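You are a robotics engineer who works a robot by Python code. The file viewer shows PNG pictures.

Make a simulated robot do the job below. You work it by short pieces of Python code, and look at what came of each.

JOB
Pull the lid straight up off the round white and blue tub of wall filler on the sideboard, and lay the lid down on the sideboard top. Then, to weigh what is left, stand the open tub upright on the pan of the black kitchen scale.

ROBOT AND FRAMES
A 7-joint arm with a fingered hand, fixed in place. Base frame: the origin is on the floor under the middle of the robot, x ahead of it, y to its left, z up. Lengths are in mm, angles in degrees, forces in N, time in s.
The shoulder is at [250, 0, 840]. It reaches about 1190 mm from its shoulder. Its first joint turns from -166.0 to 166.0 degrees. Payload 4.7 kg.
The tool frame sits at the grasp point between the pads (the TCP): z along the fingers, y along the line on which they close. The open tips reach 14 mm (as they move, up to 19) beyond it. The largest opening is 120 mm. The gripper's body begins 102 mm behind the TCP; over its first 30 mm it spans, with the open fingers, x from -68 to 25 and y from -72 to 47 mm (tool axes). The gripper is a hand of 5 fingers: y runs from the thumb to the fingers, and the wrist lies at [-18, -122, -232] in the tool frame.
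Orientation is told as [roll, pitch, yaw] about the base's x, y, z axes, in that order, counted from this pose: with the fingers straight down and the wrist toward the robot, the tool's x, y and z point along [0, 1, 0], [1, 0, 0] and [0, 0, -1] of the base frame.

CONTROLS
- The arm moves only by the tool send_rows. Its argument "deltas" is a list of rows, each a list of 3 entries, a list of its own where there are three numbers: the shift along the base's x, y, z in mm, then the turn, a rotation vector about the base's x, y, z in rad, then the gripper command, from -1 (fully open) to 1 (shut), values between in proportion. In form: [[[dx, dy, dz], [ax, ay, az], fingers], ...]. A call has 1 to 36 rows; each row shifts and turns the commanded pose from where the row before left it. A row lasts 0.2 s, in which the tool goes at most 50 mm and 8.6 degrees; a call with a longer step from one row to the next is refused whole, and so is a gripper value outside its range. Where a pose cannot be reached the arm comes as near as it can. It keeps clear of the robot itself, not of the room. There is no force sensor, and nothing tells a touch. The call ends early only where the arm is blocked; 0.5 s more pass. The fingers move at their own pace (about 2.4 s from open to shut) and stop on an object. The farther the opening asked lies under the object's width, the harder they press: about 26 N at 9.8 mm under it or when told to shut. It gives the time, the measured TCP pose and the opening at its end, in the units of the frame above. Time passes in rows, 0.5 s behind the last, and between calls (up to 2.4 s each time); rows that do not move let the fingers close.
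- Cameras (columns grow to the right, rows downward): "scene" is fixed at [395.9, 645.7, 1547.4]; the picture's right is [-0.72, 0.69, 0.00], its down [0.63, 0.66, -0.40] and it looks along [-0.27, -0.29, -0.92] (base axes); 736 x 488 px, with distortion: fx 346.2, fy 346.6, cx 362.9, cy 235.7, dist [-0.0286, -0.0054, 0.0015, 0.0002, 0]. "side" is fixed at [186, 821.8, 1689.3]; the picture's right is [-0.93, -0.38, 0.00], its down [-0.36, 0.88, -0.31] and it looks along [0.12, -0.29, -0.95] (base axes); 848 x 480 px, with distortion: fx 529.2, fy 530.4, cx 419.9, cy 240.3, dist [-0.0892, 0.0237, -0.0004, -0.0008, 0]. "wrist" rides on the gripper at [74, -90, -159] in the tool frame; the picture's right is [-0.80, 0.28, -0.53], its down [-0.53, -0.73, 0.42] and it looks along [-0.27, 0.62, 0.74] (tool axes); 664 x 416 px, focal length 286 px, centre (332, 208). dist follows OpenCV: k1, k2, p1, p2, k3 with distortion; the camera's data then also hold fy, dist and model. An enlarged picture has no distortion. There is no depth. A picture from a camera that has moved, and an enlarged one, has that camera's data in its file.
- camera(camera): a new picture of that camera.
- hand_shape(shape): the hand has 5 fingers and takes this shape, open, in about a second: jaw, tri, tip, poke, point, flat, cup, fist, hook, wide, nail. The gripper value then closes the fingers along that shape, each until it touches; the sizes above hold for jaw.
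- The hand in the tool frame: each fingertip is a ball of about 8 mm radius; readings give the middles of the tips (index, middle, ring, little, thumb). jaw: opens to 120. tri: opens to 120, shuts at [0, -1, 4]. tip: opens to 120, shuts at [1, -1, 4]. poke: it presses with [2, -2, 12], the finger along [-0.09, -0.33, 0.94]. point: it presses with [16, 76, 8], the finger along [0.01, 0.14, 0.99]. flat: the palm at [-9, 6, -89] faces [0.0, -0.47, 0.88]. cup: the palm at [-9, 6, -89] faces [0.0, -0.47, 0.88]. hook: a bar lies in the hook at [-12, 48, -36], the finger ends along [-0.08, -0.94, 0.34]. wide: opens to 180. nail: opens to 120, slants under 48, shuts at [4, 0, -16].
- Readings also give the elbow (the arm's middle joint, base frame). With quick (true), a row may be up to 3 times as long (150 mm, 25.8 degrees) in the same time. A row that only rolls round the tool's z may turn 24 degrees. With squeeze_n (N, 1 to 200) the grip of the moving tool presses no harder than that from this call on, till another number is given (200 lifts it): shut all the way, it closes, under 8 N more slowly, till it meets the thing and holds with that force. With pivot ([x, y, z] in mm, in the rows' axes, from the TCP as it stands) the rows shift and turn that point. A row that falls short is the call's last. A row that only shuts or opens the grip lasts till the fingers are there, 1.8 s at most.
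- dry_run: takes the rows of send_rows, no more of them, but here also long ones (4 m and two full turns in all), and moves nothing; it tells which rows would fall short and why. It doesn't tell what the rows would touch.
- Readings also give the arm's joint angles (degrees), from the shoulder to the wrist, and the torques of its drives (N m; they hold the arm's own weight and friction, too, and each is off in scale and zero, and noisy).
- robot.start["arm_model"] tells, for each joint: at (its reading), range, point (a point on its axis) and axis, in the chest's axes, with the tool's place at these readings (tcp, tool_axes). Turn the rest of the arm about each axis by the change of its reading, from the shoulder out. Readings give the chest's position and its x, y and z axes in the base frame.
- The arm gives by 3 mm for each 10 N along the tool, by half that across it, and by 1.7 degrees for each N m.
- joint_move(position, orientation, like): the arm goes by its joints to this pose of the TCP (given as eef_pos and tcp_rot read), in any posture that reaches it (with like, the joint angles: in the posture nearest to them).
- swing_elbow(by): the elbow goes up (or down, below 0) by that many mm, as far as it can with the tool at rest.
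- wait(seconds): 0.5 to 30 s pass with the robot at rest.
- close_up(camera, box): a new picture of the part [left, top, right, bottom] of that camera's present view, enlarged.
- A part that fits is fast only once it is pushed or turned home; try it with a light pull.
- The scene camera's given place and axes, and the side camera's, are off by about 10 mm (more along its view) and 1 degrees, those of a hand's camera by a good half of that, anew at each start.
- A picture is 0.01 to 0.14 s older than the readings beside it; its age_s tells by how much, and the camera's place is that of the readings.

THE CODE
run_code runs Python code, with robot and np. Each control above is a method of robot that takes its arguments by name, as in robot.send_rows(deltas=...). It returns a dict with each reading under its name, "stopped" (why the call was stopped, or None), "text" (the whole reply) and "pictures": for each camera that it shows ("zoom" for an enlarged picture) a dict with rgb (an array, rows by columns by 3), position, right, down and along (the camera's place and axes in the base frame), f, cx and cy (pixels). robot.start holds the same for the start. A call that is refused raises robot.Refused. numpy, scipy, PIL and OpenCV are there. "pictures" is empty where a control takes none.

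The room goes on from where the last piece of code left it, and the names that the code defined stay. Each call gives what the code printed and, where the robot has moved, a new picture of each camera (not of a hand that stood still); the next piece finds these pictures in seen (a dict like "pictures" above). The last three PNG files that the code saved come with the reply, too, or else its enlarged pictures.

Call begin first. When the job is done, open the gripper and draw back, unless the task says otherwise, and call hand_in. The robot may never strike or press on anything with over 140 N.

Request:
begin()

```text
The code runs in /workdir/runs/start0.
time: 0.0
eef_pos: [331.3, 416.7, 1075.3]
tcp_rot: [0.0, 0.0, 0.0]
gripper_width: 119.4
shape: jaw
fingertips: [[7.0, 67.3, 4.0], [-13.0, 67.4, 4.7], [-32.6, 68.6, 0.1], [-50.9, 66.7, -22.4], [0.6, -69.3, 2.9]]
joint angles: [-95.9, -14.3, 10.8, 101.1, -36.8, 87.5, 99.3]
joint torques: [0.86, -11.85, -15.34, -15.97, -1.55, 0.18, -0.16]
elbow: [251.2, -33.4, 1321.0]
chest position: [249.7, -0.5, 840.2]
chest axes: [[1.0, 0.0, -0.0001], [0.0, 1.0, -0.0001], [0.0001, 0.0001, 1.0]]
at 0 s; pictures: scene, wrist, side
```

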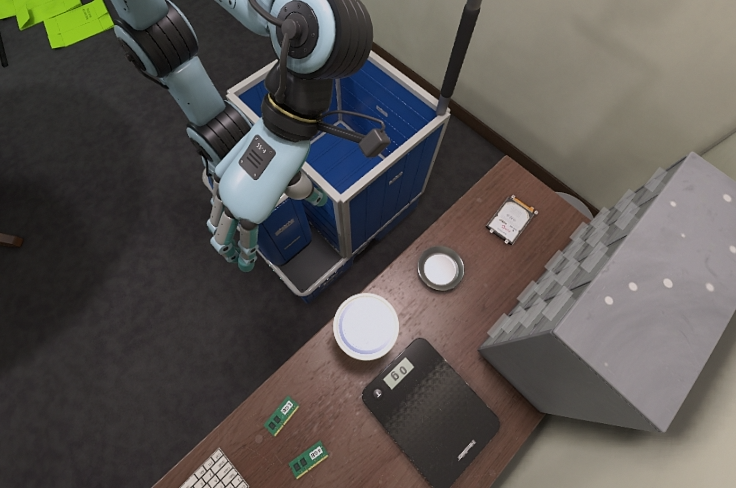

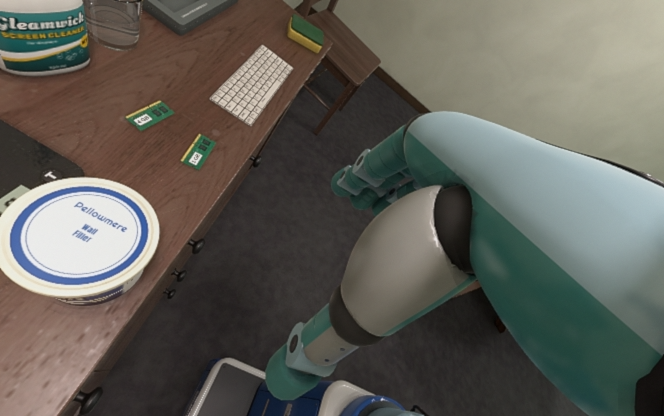

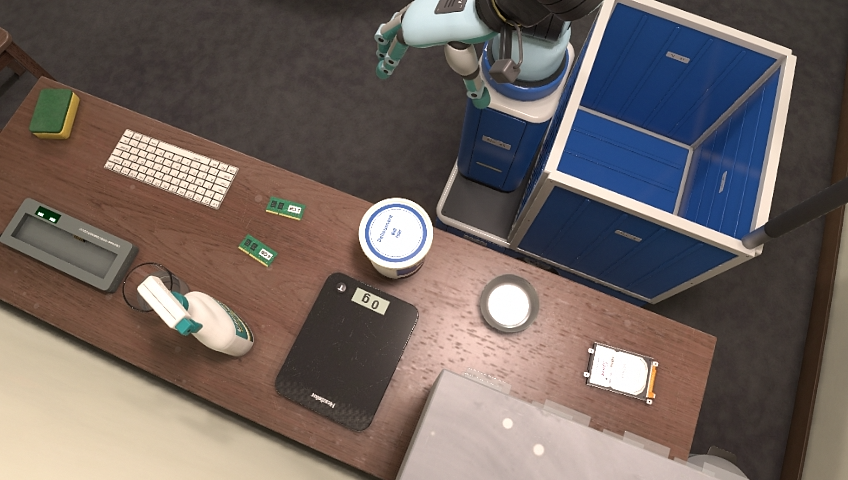

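```python
s=robot.start
print({k:v for k,v in s.items() if k not in('pictures','text')})
for k,p in s['pictures'].items():
    print(k,{a:b for a,b in p.items() if a!='rgb'})
a=robot.close_up(camera='side',box=[330,170,470,310])
b=robot.close_up(camera='scene',box=[310,270,430,390])
c=robot.close_up(camera='wrist',box=[0,150,200,330])
for r in (a,b,c): print({k:v for k,v in r['pictures']['zoom'].items() if k!='rgb'}, r['pictures']['zoom']['rgb'].shape)
```

```text
{'stopped': None, 'time': 0.0, 'eef_pos': [331.3, 416.7, 1075.3], 'tcp_rot': [0.0, 0.0, 0.0], 'gripper_width': 119.4, 'shape': 'jaw', 'fingertips': [[7.0, 67.3, 4.0], [-13.0, 67.4, 4.7], [-32.6, 68.6, 0.1], [-50.9, 66.7, -22.4], [0.6, -69.3, 2.9]], 'joint angles': [-95.9, -14.3, 10.8, 101.1, -36.8, 87.5, 99.3], 'joint torques': [0.86, -11.85, -15.34, -15.97, -1.55, 0.18, -0.16], 'elbow': [251.2, -33.4, 1321.0], 'chest position': [249.7, -0.5, 840.2], 'chest axes': [[1.0, 0.0, -0.0001], [0.0, 1.0, -0.0001], [0.0001, 0.0001, 1.0]], 'arm_model': {'at': [-95.93, -14.32, 10.76, 101.13, -36.81, 87.5, 99.28], 'range': [[-164.0, 164.0], [-84.0, 118.0], [-26.0, 95.0], [2.0, 147.0], [-164.0, 164.0], [-115.0, 115.0], [-172.0, 172.0]], 'point': [[0.0, -0.1, -159.9], [-0.1, -0.1, 0.1], [6.2, -60.1, 236.3], [3.3, -32.9, 482.3], [-11.4, 109.1, 506.2], [-41.5, 399.0, 467.5], [0.6, 399.0, 411.6]], 'axis': [[0.0001, 0.0001, -1.0], [-0.9946, -0.1033, -0.0001], [-0.9946, -0.1033, -0.0001], [-0.9946, -0.1033, -0.0001], [-0.1024, 0.986, -0.1317], [-0.7882, -0.1612, -0.594], [0.6018, 0.0001, -0.7986]], 'slides': [False, False, False, False, False, False, False], 'tcp': [80.9, 416.8, 235.2], 'tool_axes': [[0.0, 1.0, 0.0001], [1.0, 0.0, 0.0], [0.0, 0.0001, -1.0]]}}
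scene {'position': array([ 395.9,  645.7, 1547.4]), 'right': array([-0.7233,  0.6905,  0.    ]), 'down': array([ 0.634 ,  0.6641, -0.3961]), 'along': array([-0.2735, -0.2865, -0.9182]), 'f': 346.2, 'cx': 362.9, 'cy': 235.7, 'fy': 346.6, 'dist': array([-0.0286, -0.0054,  0.0015,  0.0002,  0.    ]), 'model': 'radial', 'age_s': 0.096}
wrist {'position': array([ 241.3,  491.1, 1232.2]), 'right': array([ 0.2787, -0.8041,  0.5251]), 'down': array([-0.7329, -0.5315, -0.4248]), 'along': array([ 0.6206, -0.2665, -0.7374]), 'f': 285.9, 'cx': 332.0, 'cy': 208.0, 'age_s': 0.093}
side {'position': array([ 186. ,  821.8, 1689.3]), 'right': array([-0.9253, -0.3793,  0.    ]), 'down': array([-0.3607,  0.8799, -0.3094]), 'along': array([ 0.1173, -0.2862, -0.9509]), 'f': 529.2, 'cx': 419.9, 'cy': 240.3, 'fy': 530.4, 'dist': array([-0.0892,  0.0237, -0.0004, -0.0008,  0.    ]), 'model': 'radial', 'age_s': 0.085}
{'position': array([ 186. ,  821.8, 1689.3]), 'right': array([-0.9253, -0.3793,  0.    ]), 'down': array([-0.3607,  0.8799, -0.3094]), 'along': array([ 0.1173, -0.2862, -0.9509]), 'f': 1818.7, 'cx': 492.6, 'cy': 241.7, 'age_s': 0.085} (482, 848, 3)
{'position': array([ 395.9,  645.7, 1547.4]), 'right': array([-0.7233,  0.6905,  0.    ]), 'down': array([ 0.634 ,  0.6641, -0.3961]), 'along': array([-0.2735, -0.2865, -0.9182]), 'f': 1395.8, 'cx': 339.1, 'cy': -138.1, 'age_s': 0.096} (486, 736, 3)
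{'position': array([ 241.3,  491.1, 1232.2]), 'right': array([ 0.2787, -0.8041,  0.5251]), 'down': array([-0.7329, -0.5315, -0.4248]), 'along': array([ 0.6206, -0.2665, -0.7374]), 'f': 660.7, 'cx': 767.3, 'cy': 134.0, 'age_s': 0.093} (416, 664, 3)
at 0 s; pictures: 002_zoom.png, 003_zoom.png, 004_zoom.png
```

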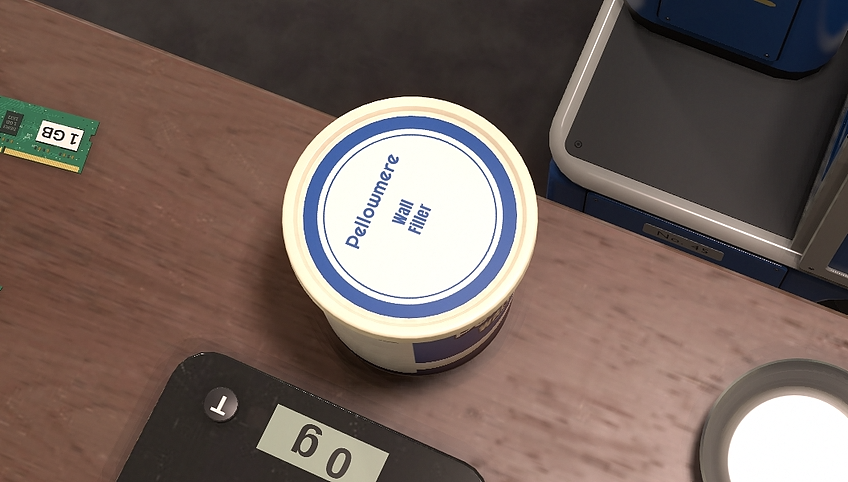

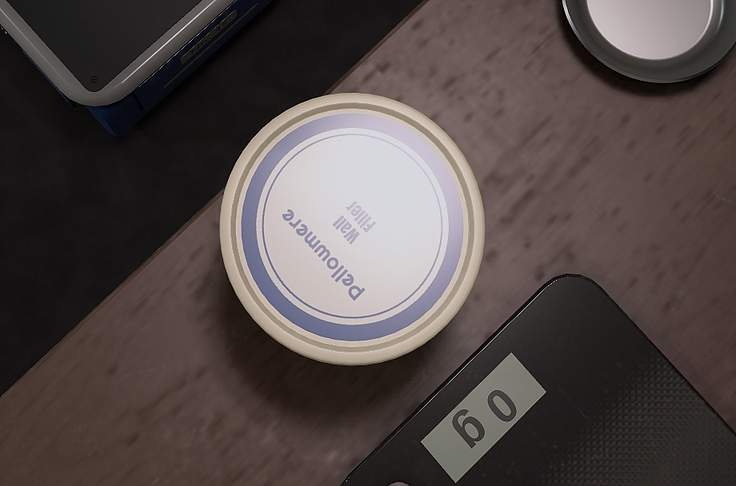

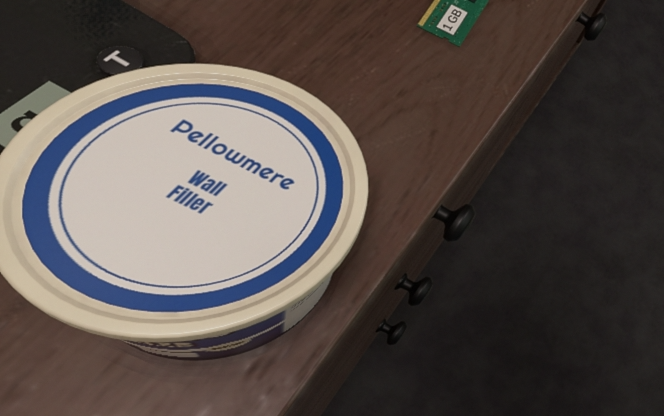

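```python
import cv2
from PIL import Image
from scipy.spatial.transform import Rotation as Rot
from scipy.optimize import least_squares
def ray(p,u,v):
    fy=p.get('fy',p['f'])
    if 'dist' in p and p['dist'] is not None:
        K=np.array([[p['f'],0,p['cx']],[0,fy,p['cy']],[0,0,1.]])
        x,y=cv2.undistortPoints(np.array([[[u,v]]],float),K,np.array(p['dist'],float))[0,0]
    else: x,y=(u-p['cx'])/p['f'],(v-p['cy'])/fy
    d=np.array(p['along'])+x*np.array(p['right'])+y*np.array(p['down'])
    return np.array(p['position'],float),d/np.linalg.norm(d)
def proj(p,P):
    P=np.atleast_2d(P)-np.array(p['position'])
    z=P@np.array(p['along']);x=P@np.array(p['right'])/z;y=P@np.array(p['down'])/z
    if 'dist' in p:
        k1,k2,p1,p2,k3=p['dist'];r2=x*x+y*y;c=1+k1*r2+k2*r2**2+k3*r2**3
        x,y=x*c+2*p1*x*y+p2*(r2+2*x*x),y*c+p1*(r2+2*y*y)+2*p2*x*y
    return np.c_[p['cx']+p['f']*x,p['cy']+p.get('fy',p['f'])*y]
def tri(*obs):
    A=np.zeros((3,3));b=np.zeros(3);rs=[]
    for p,u,v in obs:
        o,d=ray(p,u,v);M=np.eye(3)-np.outer(d,d);A+=M;b+=M@o;rs.append((o,M))
    X=np.linalg.solve(A,b)
    return X.round(1),[round(float(np.linalg.norm(M@(X-o))),1) for o,M in rs]
def onz(p,u,v,z):
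    o,d=ray(p,u,v);return o+d*(z-o[2])/d[2]
zs,zc,zw=a['pictures']['zoom'],b['pictures']['zoom'],c['pictures']['zoom']
S0=robot.start['pictures']
print('lid txt',tri((zs,411,215),(zc,353,226),(zw,200,192)))
print('T',tri((zs,220,405),(zw,117,60),(S0['scene'],378,393)))
print('ram',tri((zs,60,135),(zw,452,19),(S0['scene'],288,407)))
print('ram2',tri((S0['side'],265,255),(S0['wrist'],143,120),(S0['scene'],316,453)))
print('ram2',tri((S0['side'],265,255),(S0['wrist'],143,120)))
print('hdd',tri((S0['side'],622,372),(S0['scene'],512,219)))
print('dish',tri((S0['side'],509,305),(S0['scene'],440,268)))
print('corner',tri((S0['side'],716,338),(S0['scene'],505,155)))
```

```text
lid txt (array([322.9, 586.2, 913.4]), [4.6, 6.7, 2.9])
T (array([384.4, 684. , 827. ]), [5.4, 3.0, 7.9])
ram (array([525.7, 583.7, 810.2]), [4.7, 4.2, 8.7])
ram2 (array([538. , 679. , 804.8]), [4.9, 4.0, 8.5])
ram2 (array([537. , 683.3, 804.9]), [0.8, 0.8])
hdd (array([-101.5,  635.9,  816.5]), [7.5, 7.5])
dish (array([107.5, 597.4, 802.9]), [7.7, 7.7])
corner (array([-245. ,  514.9,  805.6]), [11.2, 11.2])
at 0 s; pictures: none, as the robot has not moved
```

```python
print('box',tri((S0['side'],445,371),(S0['scene'],553,331)))
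print('box dot',tri((S0['side'],507,423),(S0['scene'],609,300)))
print('box dot2',tri((S0['side'],538,450),(S0['scene'],633,287)))
for uv in [(335,272),(420,308),(365,433),(274,390)]: print('scale',onz(S0['side'],*uv,827).round())
for uv in [(360,390),(421,336),(503,422),(440,495)]: print('scale',onz(S0['scene'],*uv,827).round())
print('spray',onz(S0['side'],232,335,810).round(),onz(S0['side'],170,305,1050).round())
for uv in [(42,77),(300,178),(716,338),(0,302),(390,478)]: print('edge',onz(S0['side'],*uv,805).round())
print(robot.dry_run(deltas=[[[0,170,0],[0,0,0],-1],[[0,0,-170],[0,0,0],-1]])['text'])
```

```text
box (array([ 175.8,  770.8, 1092.6]), [1.1, 1.1])
box dot (array([  95.1,  797.2, 1105. ]), [1.5, 1.5])
box dot2 (array([  55.6,  811. , 1105.1]), [1.4, 1.4])
scale [403. 668. 827.]
scale [248. 671. 827.]
scale [252. 885. 827.]
scale [412. 881. 827.]
scale [406. 649. 827.]
scale [249. 661. 827.]
scale [253. 873. 827.]
scale [422. 867. 827.]
spray [522. 830. 810.] [ 521.  826. 1050.]
edge [1149.  524.  805.]
edge [544. 528. 805.]
edge [-239.  526.  805.]
edge [942. 946. 805.]
edge [191. 933. 805.]
every row is in reach
fingertips at the last pose, as now bent (base frame): [[399.0, 594.0, 901.0], [399.0, 574.0, 900.0], [400.0, 554.0, 905.0], [398.0, 536.0, 927.0], [262.0, 587.0, 902.0]]
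at 0 s; pictures: scene, wrist, side
```

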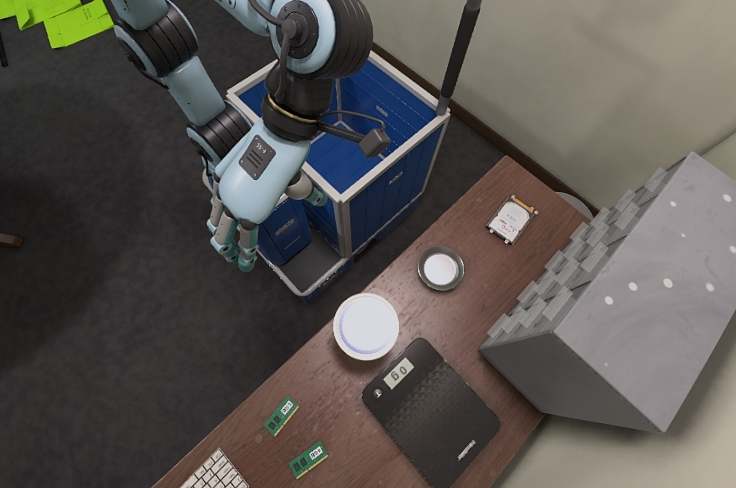

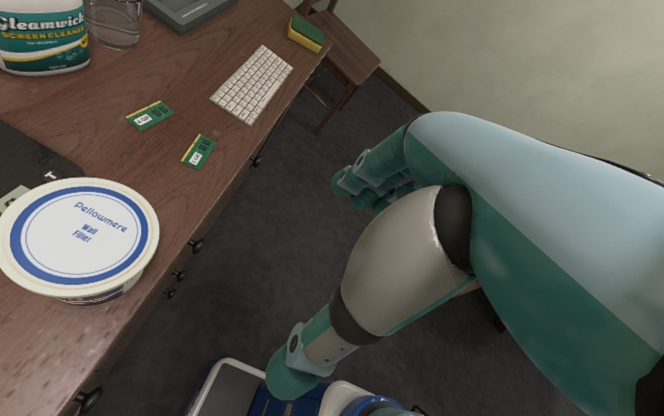

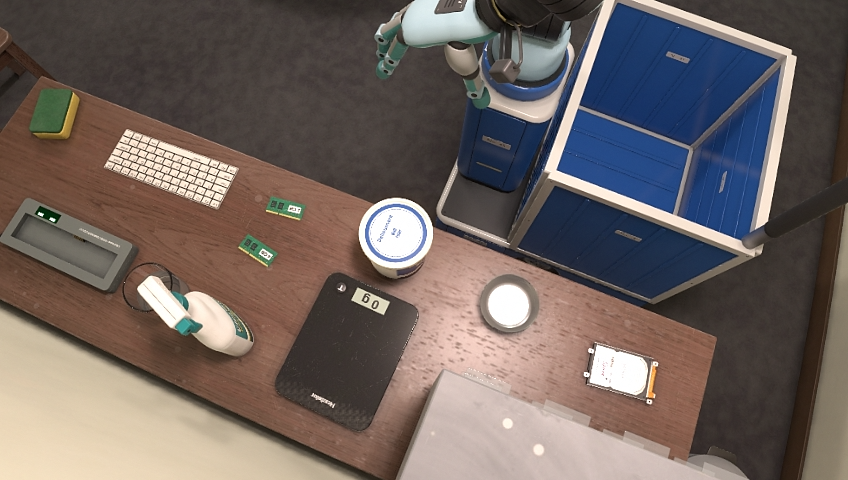

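```python
R0=np.array([[0,1,0],[1,0,0],[0,0,-1.]]).T
def Rof(rpy): return Rot.from_euler('xyz',rpy,degrees=True).as_matrix()@R0
st={'r':robot.start,'g':-1.0}
views=[]
def show(r):
    print({k:r[k] for k in ('time','stopped','eef_pos','tcp_rot','gripper_width','joint angles','joint torques','elbow') if k in r})
def rows_to(pos,rpy=None,g=None,step=30,astep=6,frm=None):
    p0,r0=frm if frm else (st['r']['eef_pos'],st['r']['tcp_rot'])
    if rpy is None: rpy=r0
    if g is None: g=st['g']
    d=np.array(pos,float)-np.array(p0)
    rv=Rot.from_matrix(Rof(rpy)@Rof(r0).T).as_rotvec()
    n=int(max(1,np.ceil(np.linalg.norm(d)/step),np.ceil(np.degrees(np.linalg.norm(rv))/astep)))
    return [[(d/n).tolist(),(rv/n).tolist(),float(g)] for _ in range(n)]
def send(rows,**kw):
    for i in range(0,len(rows),36):
        r=robot.send_rows(deltas=rows[i:i+36],**kw);st['r']=r;st['g']=rows[i:i+36][-1][2]
        if r['stopped']: print('STOPPED',r['stopped']);break
    return r
def go(pos,rpy=None,g=None,step=30,astep=6,quiet=False,**kw):
    r=send(rows_to(pos,rpy,g,step,astep),**kw)
    if not quiet: show(r)
    return r
def snap(cam='wrist'):
    r=robot.camera(camera=cam);p=r['pictures'][cam]
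    return p
def keep(name=None):
    p=snap();views.append(dict(p=p,pos=np.array(st['r']['eef_pos']),rpy=np.array(st['r']['tcp_rot'])))
    if name: Image.fromarray(p['rgb']).save(name)
    return p
views.append(dict(p=S0['wrist'],pos=np.array(robot.start['eef_pos']),rpy=np.array(robot.start['tcp_rot'])))
print(robot.dry_run(deltas=rows_to([330,480,1075],[0,0,90]))['text'])
r=go([330,540,1075],[0,0,0]);print(r.keys());keep('v1.png')
r=go([330,500,1075],[0,0,45]);keep('v2.png')
r=go([330,500,1075],[0,0,90]);keep('v3.png')
```

```text
every row is in reach
fingertips at the last pose, as now bent (base frame): [[322.0, 548.0, 1071.0], [342.0, 548.0, 1070.0], [362.0, 549.0, 1075.0], [380.0, 547.0, 1097.0], [329.0, 411.0, 1072.0]]
{'time': 1.6, 'stopped': None, 'eef_pos': [329.1, 540.9, 1073.4], 'tcp_rot': [-0.1, 0.0, 0.0], 'gripper_width': 119.8, 'joint angles': [-94.7, 0.8, 9.9, 86.2, -36.9, 87.4, 97.8], 'joint torques': [0.26, -21.71, -17.96, -15.9, -1.59, 0.06, -0.14], 'elbow': [243.5, 92.4, 1311.0]}
dict_keys(['stopped', 'text', 'time', 'eef_pos', 'tcp_rot', 'gripper_width', 'shape', 'fingertips', 'joint angles', 'joint torques', 'elbow', "joints allow a turn about the tool's z of", 'chest position', 'chest axes', 'pictures'])
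{'time': 3.8, 'stopped': None, 'eef_pos': [329.7, 499.8, 1075.2], 'tcp_rot': [0.3, 0.0, 45.0], 'gripper_width': 119.8, 'joint angles': [-89.1, -14.6, 11.2, 100.9, -29.6, 57.7, 54.7], 'joint torques': [1.09, -13.6, -16.32, -16.67, -0.98, -0.93, -0.25], 'elbow': [247.0, -35.3, 1320.7]}
{'time': 6.1, 'stopped': None, 'eef_pos': [330.0, 499.5, 1075.7], 'tcp_rot': [-0.1, -0.4, 90.0], 'gripper_width': 119.8, 'joint angles': [-75.5, -15.8, 10.6, 102.5, 11.9, 46.8, -19.9], 'joint torques': [0.99, -12.17, -16.68, -17.93, 0.38, -1.33, -0.17], 'elbow': [240.2, -45.6, 1319.6]}
at 6 s; pictures: scene, wrist, side, v1.png, v2.png, v3.png
```

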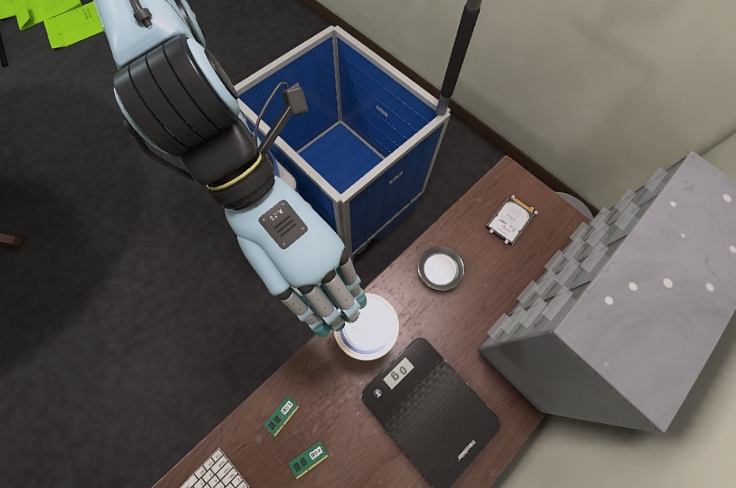

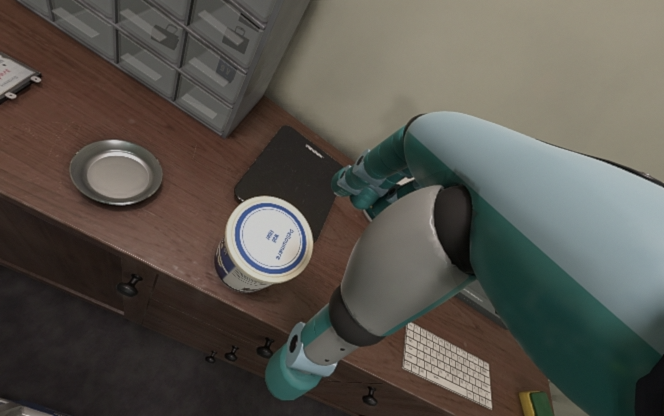

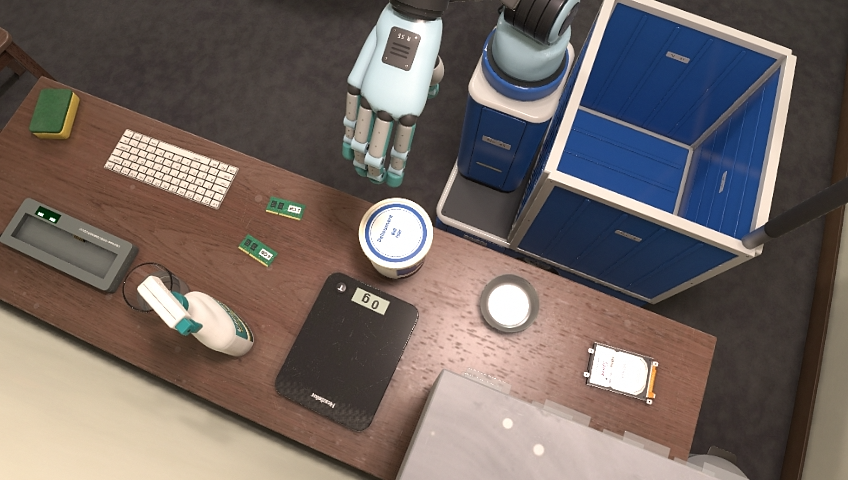

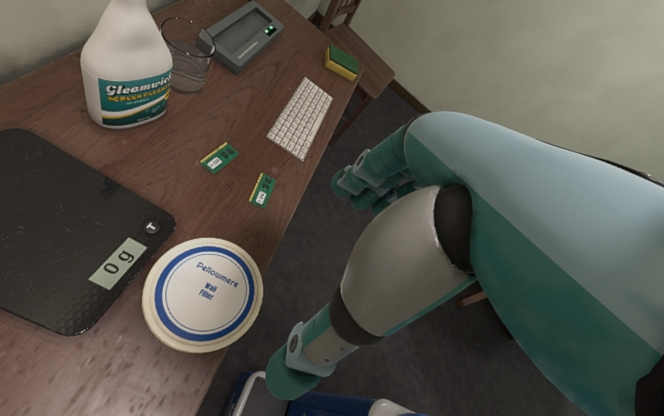

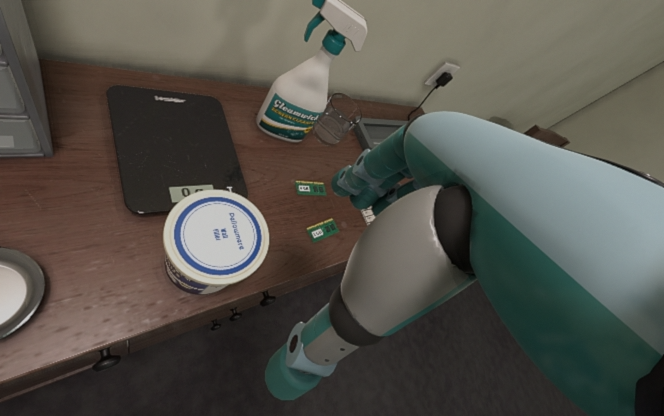

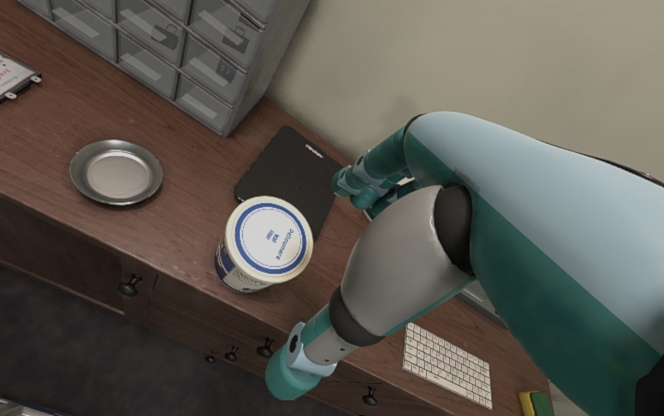

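```python
r=go([380,580,1030],[0,0,90]);keep('v4.png')
r=go([400,470,1030],[0,0,90]);keep()
rows=rows_to([430,450,930],[0,-35,90])
print(robot.dry_run(deltas=rows)['text'])
rows=rows_to([400,470,930],[0,-40,60])
print(robot.dry_run(deltas=rows)['text'])
```

```text
{'time': 7.4, 'stopped': None, 'eef_pos': [380.8, 580.1, 1031.5], 'tcp_rot': [-0.3, 0.3, 90.1], 'gripper_width': 119.8, 'joint angles': [-72.2, -5.4, 12.8, 95.4, 15.3, 42.8, -26.0], 'joint torques': [0.24, -19.75, -19.35, -17.08, 0.3, -1.26, -0.29], 'elbow': [264.5, 49.3, 1320.0]}
{'time': 8.9, 'stopped': None, 'eef_pos': [400.2, 469.4, 1030.1], 'tcp_rot': [0.1, -0.3, 90.0], 'gripper_width': 119.8, 'joint angles': [-64.2, -17.7, 14.3, 106.6, 22.0, 44.8, -37.0], 'joint torques': [0.39, -12.4, -17.02, -16.83, 0.47, -1.05, -0.18], 'elbow': [231.3, -41.6, 1316.2]}
every row is in reach
fingertips at the last pose, as now bent (base frame): [[423.0, 509.0, 964.0], [443.0, 510.0, 963.0], [463.0, 508.0, 968.0], [481.0, 493.0, 985.0], [429.0, 396.0, 887.0]]
every row is in reach
fingertips at the last pose, as now bent (base frame): [[421.0, 522.0, 969.0], [439.0, 512.0, 969.0], [455.0, 500.0, 973.0], [463.0, 478.0, 989.0], [374.0, 427.0, 883.0]]
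at 9 s; pictures: scene, wrist, side, v4.png
```

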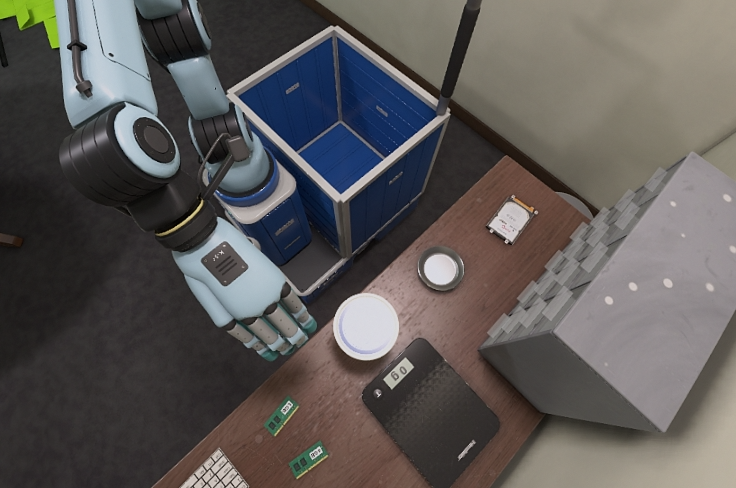

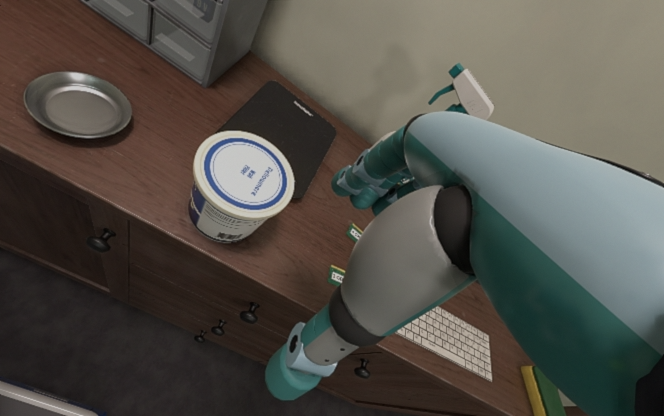

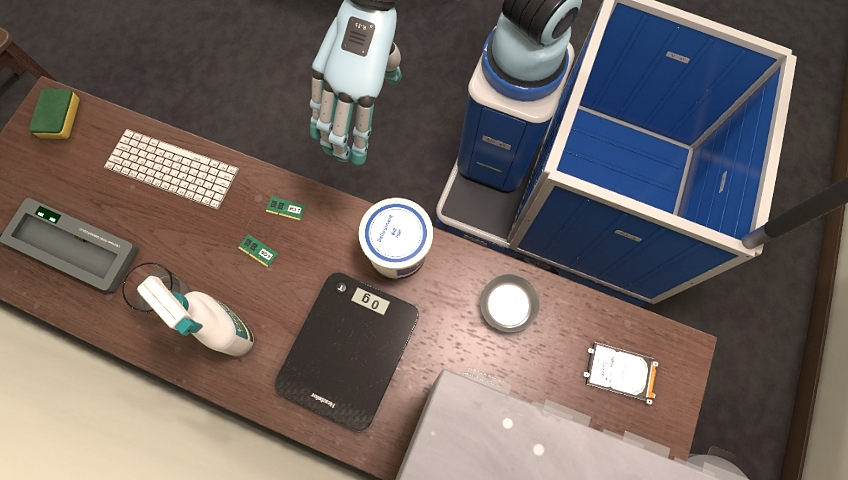

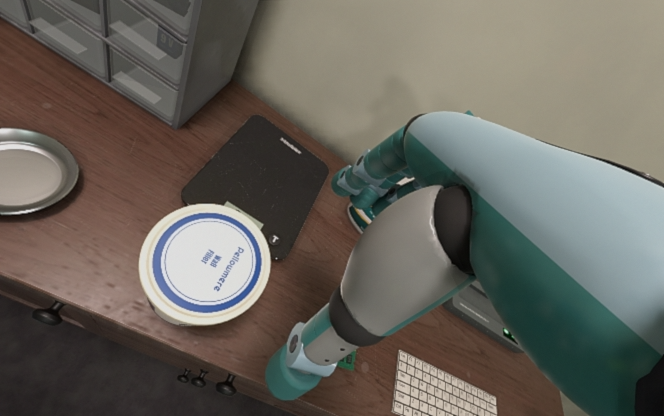

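```python
r=go([440,500,900],[0,-35,90]);p=keep()
uv=proj(p,[323,586,870])[0];print(uv)
z=robot.close_up(camera='wrist',box=[int(uv[0]-110),int(uv[1]-85),int(uv[0]+110),int(uv[1]+85)])['pictures']['zoom'];zside=z
```

```text
{'time': 10.7, 'stopped': None, 'eef_pos': [439.4, 500.2, 898.6], 'tcp_rot': [0.4, -34.5, 89.6], 'gripper_width': 119.9, 'joint angles': [-52.2, -39.5, 58.9, 107.2, 108.5, 37.8, -126.3], 'joint torques': [0.56, -10.31, -20.77, -15.96, 0.94, 1.4, -0.18], 'elbow': [229.2, -27.7, 1245.3]}
[200.21522935 173.18913357]
at 11 s; pictures: scene, wrist, side, 024_zoom.png
```

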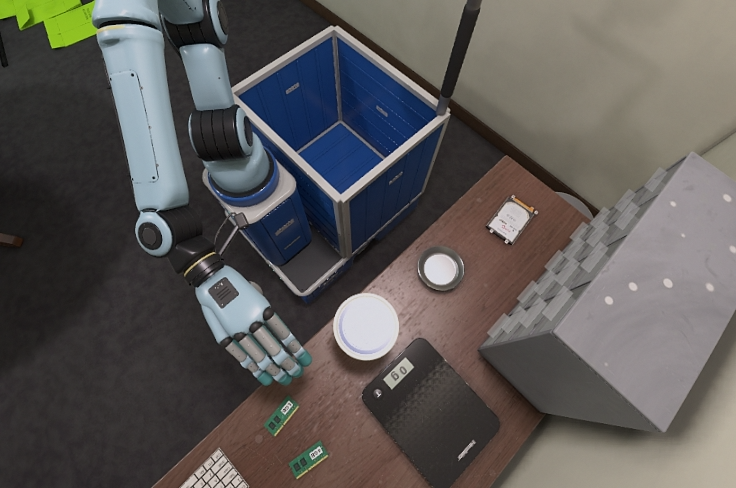

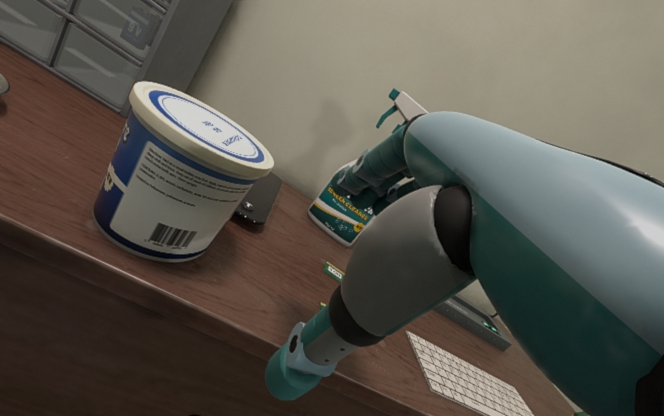

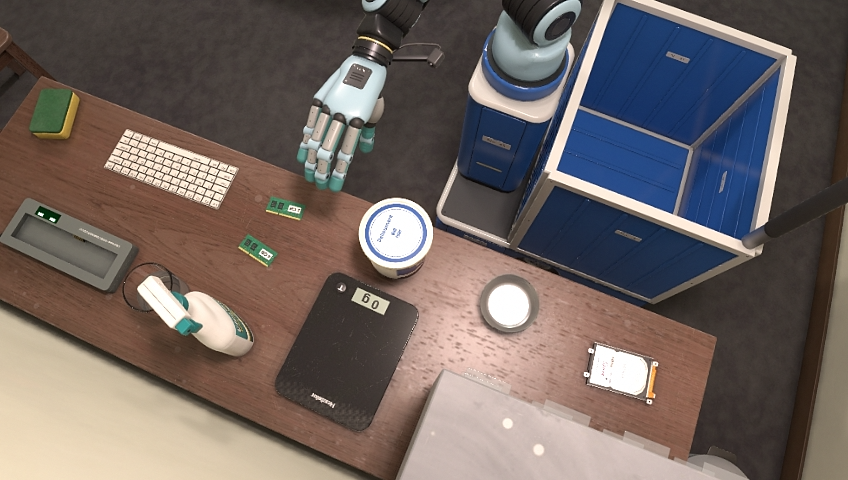

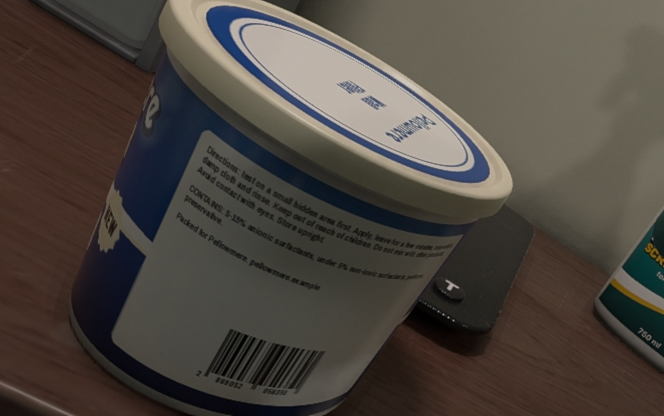

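```python
from scipy.ndimage import map_coordinates
def ringpts(p,C,rad=(30,56),n=90):
    im=p['rgb'].astype(float);bl=im[...,2]-im[...,0]
    out=[]
    rr=np.linspace(rad[0],rad[1],105)
    for t in np.linspace(0,2*np.pi,n,endpoint=False):
        P=np.array(C)+np.c_[rr*np.cos(t),rr*np.sin(t),0*rr]
        uv=proj(p,P)
        if uv.min()<1 or uv[:,0].max()>im.shape[1]-2 or uv[:,1].max()>im.shape[0]-2: continue
        v=map_coordinates(bl,[uv[:,1],uv[:,0]],order=1)
        i=v.argmax()
        if v[i]<30: continue
        th=v[i]*0.55
        lo=i
        while lo>0 and v[lo]>th: lo-=1
        hi=i
        while hi<len(v)-1 and v[hi]>th: hi+=1
        if lo==0 or hi==len(v)-1: continue
        out.append((uv[lo]+uv[hi])/2)
    return np.array(out)
cen=[(90,233),(210,290),(222,233),(272,237),(211,258),(245,168),(207,128)]
print(len(views))
for v,cc in zip(views,cen):
    C=onz(v['p'],*cc,913)
    for it in range(3):
        pts=ringpts(v['p'],C,rad=(25,65) if it==0 else (33,58))
        W=np.array([onz(v['p'],*q,913) for q in pts])
        f=least_squares(lambda x:np.hypot(W[:,0]-x[0],W[:,1]-x[1])-x[2],[C[0],C[1],45],loss='soft_l1',f_scale=0.5)
        C=np.array([f.x[0],f.x[1],913])
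    v['ring']=pts[np.abs(f.fun)<2.5]
    print(f.x.round(1),len(pts),len(v['ring']),np.std(f.fun).round(2))
```

```text
7
[324.6 590.5  44.3] 77 77 0.07
[324.4 594.   44.1] 90 90 0.08
[318.1 592.7  44.3] 90 90 0.09
[313.1 587.7  44.2] 90 90 0.17
[313.9 588.7  44.1] 90 90 0.07
[313.5 583.9  43.9] 90 90 0.1
[315.  577.9  42.9] 63 63 0.14
at 11 s; pictures: none, as the robot has not moved
```

```python
def corr(p,pos,rpy,x):
    R=Rof(rpy);dR=R@Rot.from_rotvec(np.radians(x[3:6])).as_matrix()@R.T
    q=dict(p);q['position']=np.array(p['position'])+R@x[:3]
    for k in('right','down','along'): q[k]=dR@np.array(p[k])
    return q
# feature matches
sift=cv2.SIFT_create(contrastThreshold=0.02)
mask=np.ones((416,664),np.uint8)*255
cv2.fillPoly(mask,[np.array([(255,416),(258,350),(325,290),(345,225),(322,175),(410,100),(480,105),(664,170),(664,416)])],0)
for v in views:
    g=cv2.cvtColor(v['p']['rgb'],cv2.COLOR_RGB2GRAY);g2=cv2.resize(g,None,fx=2,fy=2,interpolation=cv2.INTER_CUBIC)
    k,d=sift.detectAndCompute(g2,cv2.resize(mask,None,fx=2,fy=2))
    v['kp']=(np.array([q.pt for q in k])+0.5)/2-0.5;v['d']=d
M=[]
bf=cv2.BFMatcher()
for i in range(len(views)):
    for j in range(i):
        n=0
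        for m,m2 in bf.knnMatch(views[i]['d'],views[j]['d'],k=2):
            if m.distance<0.7*m2.distance:
                a_,b_=views[i]['kp'][m.queryIdx],views[j]['kp'][m.trainIdx]
                X,e=tri((views[i]['p'],*a_),(views[j]['p'],*b_))
                if max(e)<8 and 600<X[2]<1150 and 500<X[1]<1000 and -300<X[0]<1000: M.append((i,j,a_,b_));n+=1
print(len(M))
def rays(p,uv):
    d=np.array(p['along'])+np.outer((uv[:,0]-p['cx'])/p['f'],p['right'])+np.outer((uv[:,1]-p['cy'])/p['f'],p['down'])
    return d/np.linalg.norm(d,axis=1)[:,None]
from collections import defaultdict
G=defaultdict(list)
for i,j,a_,b_ in M: G[(i,j)].append(np.r_[a_,b_])
G={k:np.array(v) for k,v in G.items()};print({k:len(v) for k,v in G.items()})
def res(x):
    ps=[corr(v['p'],v['pos'],v['rpy'],x) for v in views];out=[]
    for v,p in zip(views,ps):
        d=rays(p,v['ring']);W=p['position']+d*((x[8]-p['position'][2])/d[:,2])[:,None]
        out.append((np.hypot(W[:,0]-x[6],W[:,1]-x[7])-x[9])*0.7)
    for (i,j),A in G.items():
        d1,d2=rays(ps[i],A[:,:2]),rays(ps[j],A[:,2:]);t=ps[i]['position']-ps[j]['position']
        n=np.cross(d2,t);n/=np.linalg.norm(n,axis=1)[:,None]
        out.append((n*d1).sum(1)*286)
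    out.append(x[:3]/6);out.append(x[3:6]/0.7)
    return np.concatenate(out)
f=least_squares(res,[0,0,0,0,0,0,318,588,913,44],loss='soft_l1',f_scale=0.5)
print(f.x.round(2),np.median(np.abs(f.fun)));XC=f.x[:6].copy()
print(np.sqrt(np.diag(np.linalg.inv(f.jac.T@f.jac))).round(2))
```

```text
625
{(1, 0): 105, (2, 0): 63, (2, 1): 76, (3, 0): 11, (3, 1): 12, (3, 2): 35, (4, 0): 39, (4, 1): 46, (4, 2): 35, (4, 3): 40, (5, 0): 5, (5, 1): 12, (5, 2): 25, (5, 3): 56, (5, 4): 33, (6, 0): 4, (6, 1): 4, (6, 2): 9, (6, 3): 1, (6, 4): 3, (6, 5): 11}
[-7.0600e+00 -4.4600e+00 -5.0300e+00  1.9000e-01  6.0000e-02  1.0000e-01
  3.2102e+02  5.8602e+02  9.0998e+02  4.5280e+01] 0.3071770782485075
[0.48 0.54 1.48 0.1  0.07 0.07 0.16 0.18 0.97 0.1 ]
at 11 s; pictures: none, as the robot has not moved
```

```python
for v in views: v['c']=corr(v['p'],v['pos'],v['rpy'],XC)
def circ(C,r,z,n=180):
    t=np.linspace(0,2*np.pi,n);return np.c_[C[0]+r*np.cos(t),C[1]+r*np.sin(t),0*t+z]
def overlay(p,curves,name,sc=2,gain=1.0,crop=None):
    im=cv2.resize(np.clip(p['rgb']*gain,0,255).astype(np.uint8),None,fx=sc,fy=sc,interpolation=cv2.INTER_CUBIC)
    cols=[(255,0,0),(0,255,0),(255,255,0),(0,255,255),(255,0,255),(255,128,0)]
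    for i,cv in enumerate(curves):
        for u in (proj(p,cv)+0.5)*sc-0.5:
            if abs(u).max()<1e4: cv2.circle(im,(int(round(u[0])),int(round(u[1]))),1,cols[i%6],-1)
    if crop: im=im[crop[1]*sc:crop[3]*sc,crop[0]*sc:crop[2]*sc]
    Image.fromarray(im).save(name)
zc6=corr(zside,views[6]['pos'],views[6]['rpy'],XC)
C=(321,586)
overlay(zc6,[circ(C,45.3,910),circ(C,57,910),circ(C,57,900),circ(C,46,805)],'o1.png',gain=1.5)
V=[v['c'] for v in views]
print('T',tri((V[1],152,227),(V[4],274,240),(zc6,450,288),(V[2],230,188)))
print('ram1',tri((V[0],196,159),(V[1],261,198),(V[2],316,233)))
print('ram2',tri((V[0],143,120),(V[1],213,163),(V[2],304,188)))
print('logo',tri((V[2],170,100),(V[3],314,151),(V[4],290,146),(V[5],304,108)))
overlay(V[4],[circ(C,45.3,910),circ(C,57,910),circ(C,57,900),circ(C,46,805)],'o2.png',sc=4,crop=[120,180,300,340])
```

```text
T (array([383.2, 685.3, 821.2]), [0.6, 1.3, 1.6, 2.6])
ram1 (array([524.9, 583.2, 803.4]), [1.6, 0.3, 1.9])
ram2 (array([540.4, 682.1, 796.6]), [0.8, 1.1, 0.8])
logo (array([333. , 861. , 821.6]), [0.5, 0.2, 0.9, 0.6])
at 11 s; pictures: o1.png, o2.png
```

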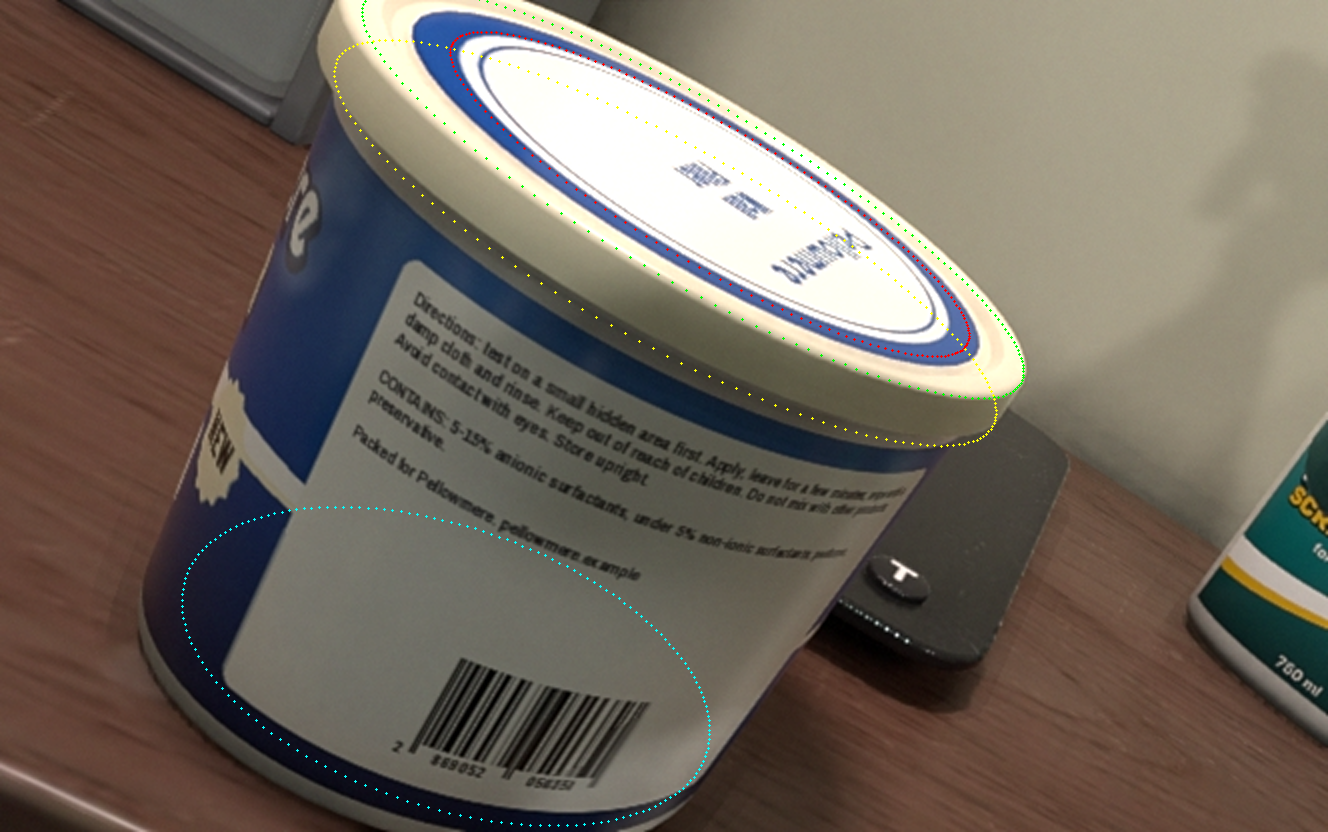

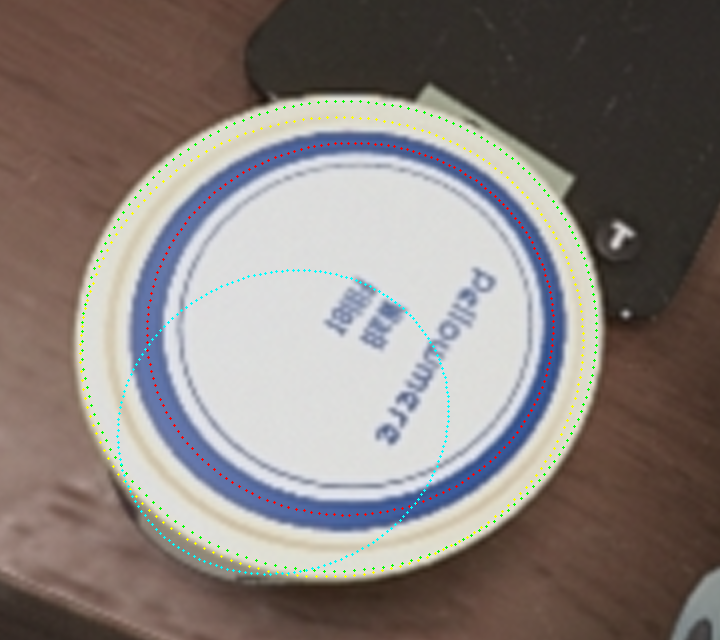

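```python
def tips(r): 
    return np.array(r['eef_pos'])+np.array(r['fingertips'])@Rof(r['tcp_rot']).T
def ball(p,P,r=8):
    d=P-p['position'];d/=np.linalg.norm(d);a=np.cross(d,[0,0,1]);a/=np.linalg.norm(a);b=np.cross(d,a)
    t=np.linspace(0,2*np.pi,40);return P+r*(np.outer(np.cos(t),a)+np.outer(np.sin(t),b))
rr=robot.camera(camera='wrist');print({k:rr[k] for k in rr if k not in('pictures','text')})
pn=rr['pictures']['wrist'];print({k:v for k,v in pn.items() if k!='rgb'});print({k:v for k,v in views[6]['p'].items() if k!='rgb'});print({k:v for k,v in zside.items() if k!='rgb'})
T=tips(st['r'])
overlay(V[6],[circ(C,45.3,910),circ(C,57,910),circ(C,57,900),circ(C,46,805),np.vstack([ball(V[6],t) for t in T]),np.vstack([ball(views[6]['p'],t) for t in T])],'o1.png',sc=3,gain=1.5,crop=[70,60,430,416])
```

```text
{'stopped': None, 'taken': ''}
{'position': array([365. , 336.2, 977.3]), 'right': array([ 0.807 , -0.0707,  0.5863]), 'down': array([ 0.5268, -0.3627, -0.7688]), 'along': array([ 0.2671,  0.9293, -0.2554]), 'f': 285.9, 'cx': 332.0, 'cy': 208.0, 'age_s': 0.106}
{'position': array([365. , 336.2, 977.3]), 'right': array([ 0.807 , -0.0707,  0.5863]), 'down': array([ 0.5268, -0.3627, -0.7688]), 'along': array([ 0.2671,  0.9293, -0.2554]), 'f': 285.9, 'cx': 332.0, 'cy': 208.0, 'age_s': 0.106}
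{'position': array([365. , 336.2, 977.3]), 'right': array([ 0.807 , -0.0707,  0.5863]), 'down': array([ 0.5268, -0.3627, -0.7688]), 'along': array([ 0.2671,  0.9293, -0.2554]), 'f': 699.6, 'cx': 655.0, 'cy': 293.6, 'age_s': 0.106}
at 11 s; pictures: o1.png
```

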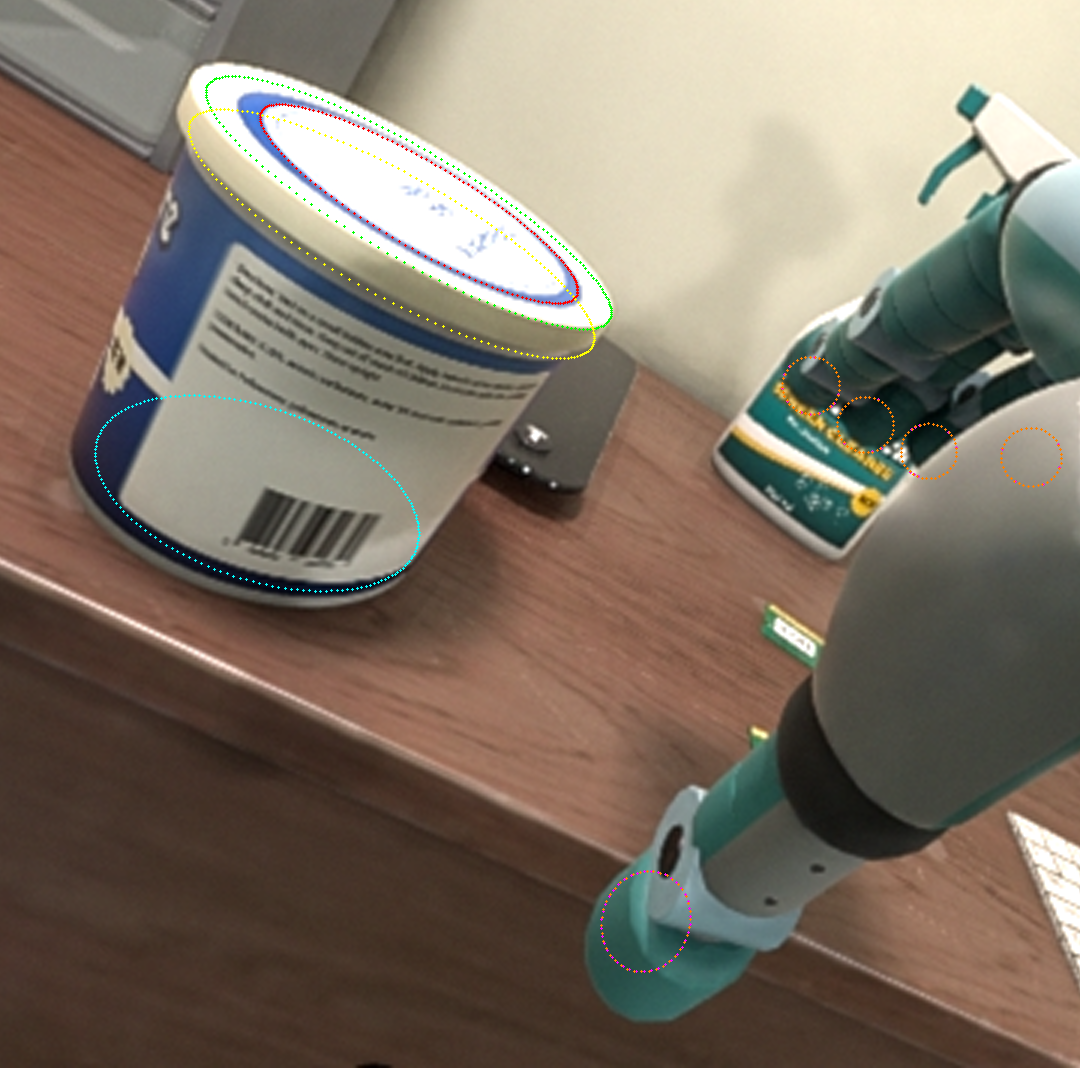

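```python
for v in views:
    p=v['c'];d=rays(p,v['ring']);W=p['position']+d*((910-p['position'][2])/d[:,2])[:,None]
    ff=least_squares(lambda x:np.hypot(W[:,0]-x[0],W[:,1]-x[1])-x[2],[320,586,45])
    print(ff.x.round(1),np.std(ff.fun).round(2), v['pos'],v['rpy'], (Rof(v['rpy']).T@(v['p']['position']-v['pos'])).round(1), (Rof(v['rpy']).T@v['p']['along']).round(3))
im=cv2.resize(views[6]['p']['rgb'],None,fx=5,fy=5,interpolation=cv2.INTER_CUBIC)
for u in (views[6]['ring']+.5)*5-.5: cv2.circle(im,(int(u[0]),int(u[1])),2,(255,0,0),-1)
for u in (proj(V[6],circ(C,45.3,910))+.5)*5-.5: cv2.circle(im,(int(u[0]),int(u[1])),1,(0,255,0),-1)
Image.fromarray(im[350:1000,600:1450]).save('o1.png')
```

```text
[321.3 586.1  45.4] 0.06 [ 331.3  416.7 1075.3] [0. 0. 0.] [  74.4  -90.  -156.9] [-0.266  0.621  0.737]
[320.9 586.6  45.2] 0.08 [ 329.1  540.9 1073.4] [-0.1  0.   0. ] [  74.3  -89.4 -156.8] [-0.267  0.621  0.737]
[321.5 586.2  45.3] 0.09 [ 329.7  499.8 1075.2] [ 0.3  0.  45. ] [  73.5  -88.7 -158.3] [-0.267  0.62   0.738]
[321.4 586.1  45.2] 0.17 [ 330.   499.5 1075.7] [-0.1 -0.4 90. ] [  72.6  -89.3 -158.3] [-0.268  0.619  0.738]
[321.1 586.1  45.3] 0.07 [ 380.8  580.1 1031.5] [-0.3  0.3 90.1] [  73.7  -90.2 -157.3] [-0.267  0.621  0.737]
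[320.3 584.   45. ] 0.12 [ 400.2  469.4 1030.1] [ 0.1 -0.3 90. ] [  74.8  -90.4 -155.6] [-0.267  0.618  0.739]
[319.1 585.7  45.4] 0.19 [439.4 500.2 898.6] [  0.4 -34.5  89.6] [  74.4  -91.  -157.5] [-0.266  0.623  0.736]
at 11 s; pictures: o1.png
```

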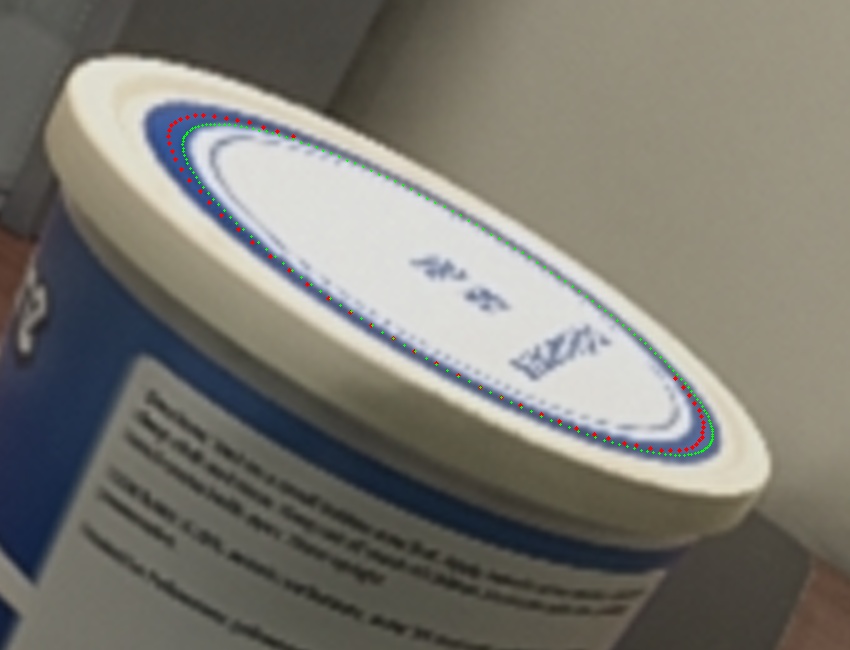

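```python
C6=(319.1,585.7)
overlay(zc6,[circ(C6,45.3,910),circ(C6,58.5,910),circ(C6,59,901),circ(C6,47,800),circ(C6,54.5,893)],'o1.png',gain=1.4)
# table height from matched points
Z=[]
for i,j,a_,b_ in M:
    if np.linalg.norm(V[i]['position']-V[j]['position'])>100:
        X,e=tri((V[i],*a_),(V[j],*b_))
        if max(e)<1: Z.append(X)
Z=np.array(Z)
print(Z[(Z[:,2]<840)&(Z[:,0]<620)&(Z[:,1]<760)])
```

```text
[[336.9 694.9 817.5]
 [385.6 692.3 820.1]
 [445.3 730.5 800.4]
 [387.  686.4 821.1]
 [519.6 701.5 799.7]
 [531.8 694.3 800.6]
 [524.2 677.2 800.4]
 [520.5 671.7 801.3]
 [569.8 694.2 799.9]
 [533.  668.2 802.4]
 [585.  691.4 800.1]
 [566.7 665.3 802.1]
 [507.2 597.2 800.5]
 [513.5 597.7 800.1]
 [513.5 597.7 800.1]
 [521.3 598.8 800. ]
 [516.7 581.4 795. ]
 [519.5 582.8 798.4]
 [545.  591.3 801.4]
 [554.4 589.4 799.1]
 [563.  592.5 803.4]
 [569.4 593.9 802. ]
 [576.4 590.8 800.6]
 [569.7 585.1 799.4]
 [569.9 581.1 799.8]
 [557.8 572.2 800.5]
 [524.2 693.8 801.4]
 [526.8 697.  802.2]
 [528.4 685.5 802.3]
 [543.1 673.7 805.2]
 [513.4 581.6 799.4]
 [558.7 674.9 798.2]
 [517.2 583.  801. ]
 [561.  679.5 801.3]
 [565.1 665.1 803.5]
 [531.9 580.2 800.6]
 [574.2 668.6 804.4]
 [549.4 605.9 803.1]
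 [579.8 671.6 807.8]
 [593.8 684.5 799.1]
 [594.3 684.6 798.5]
 [554.  595.  801.4]
 [565.  600.1 801.2]
 [563.9 592.4 801.3]
 [567.6 585.2 801.1]
 [598.7 589.  799.5]
 [383.2 682.9 821.6]
 [386.9 686.4 819.9]
 [173.3 510.6 660.9]
 [189.3 503.5 664.9]
 [195.8 511.4 691.7]
 [198.2 504.7 667.2]
 [184.7 523.7 662.4]
 [198.3 523.3 659.3]
 [353.3 692.8 817.4]
 [ 60.3 696.2 801.2]
 [161.7 578.  800.5]
 [227.9 508.1 813.5]
 [188.3 503.6 661.9]
 [ 53.6 701.6 791.4]
 [333.6 534.7 832. ]
 [413.8 666.  802.8]]
at 11 s; pictures: o1.png
```

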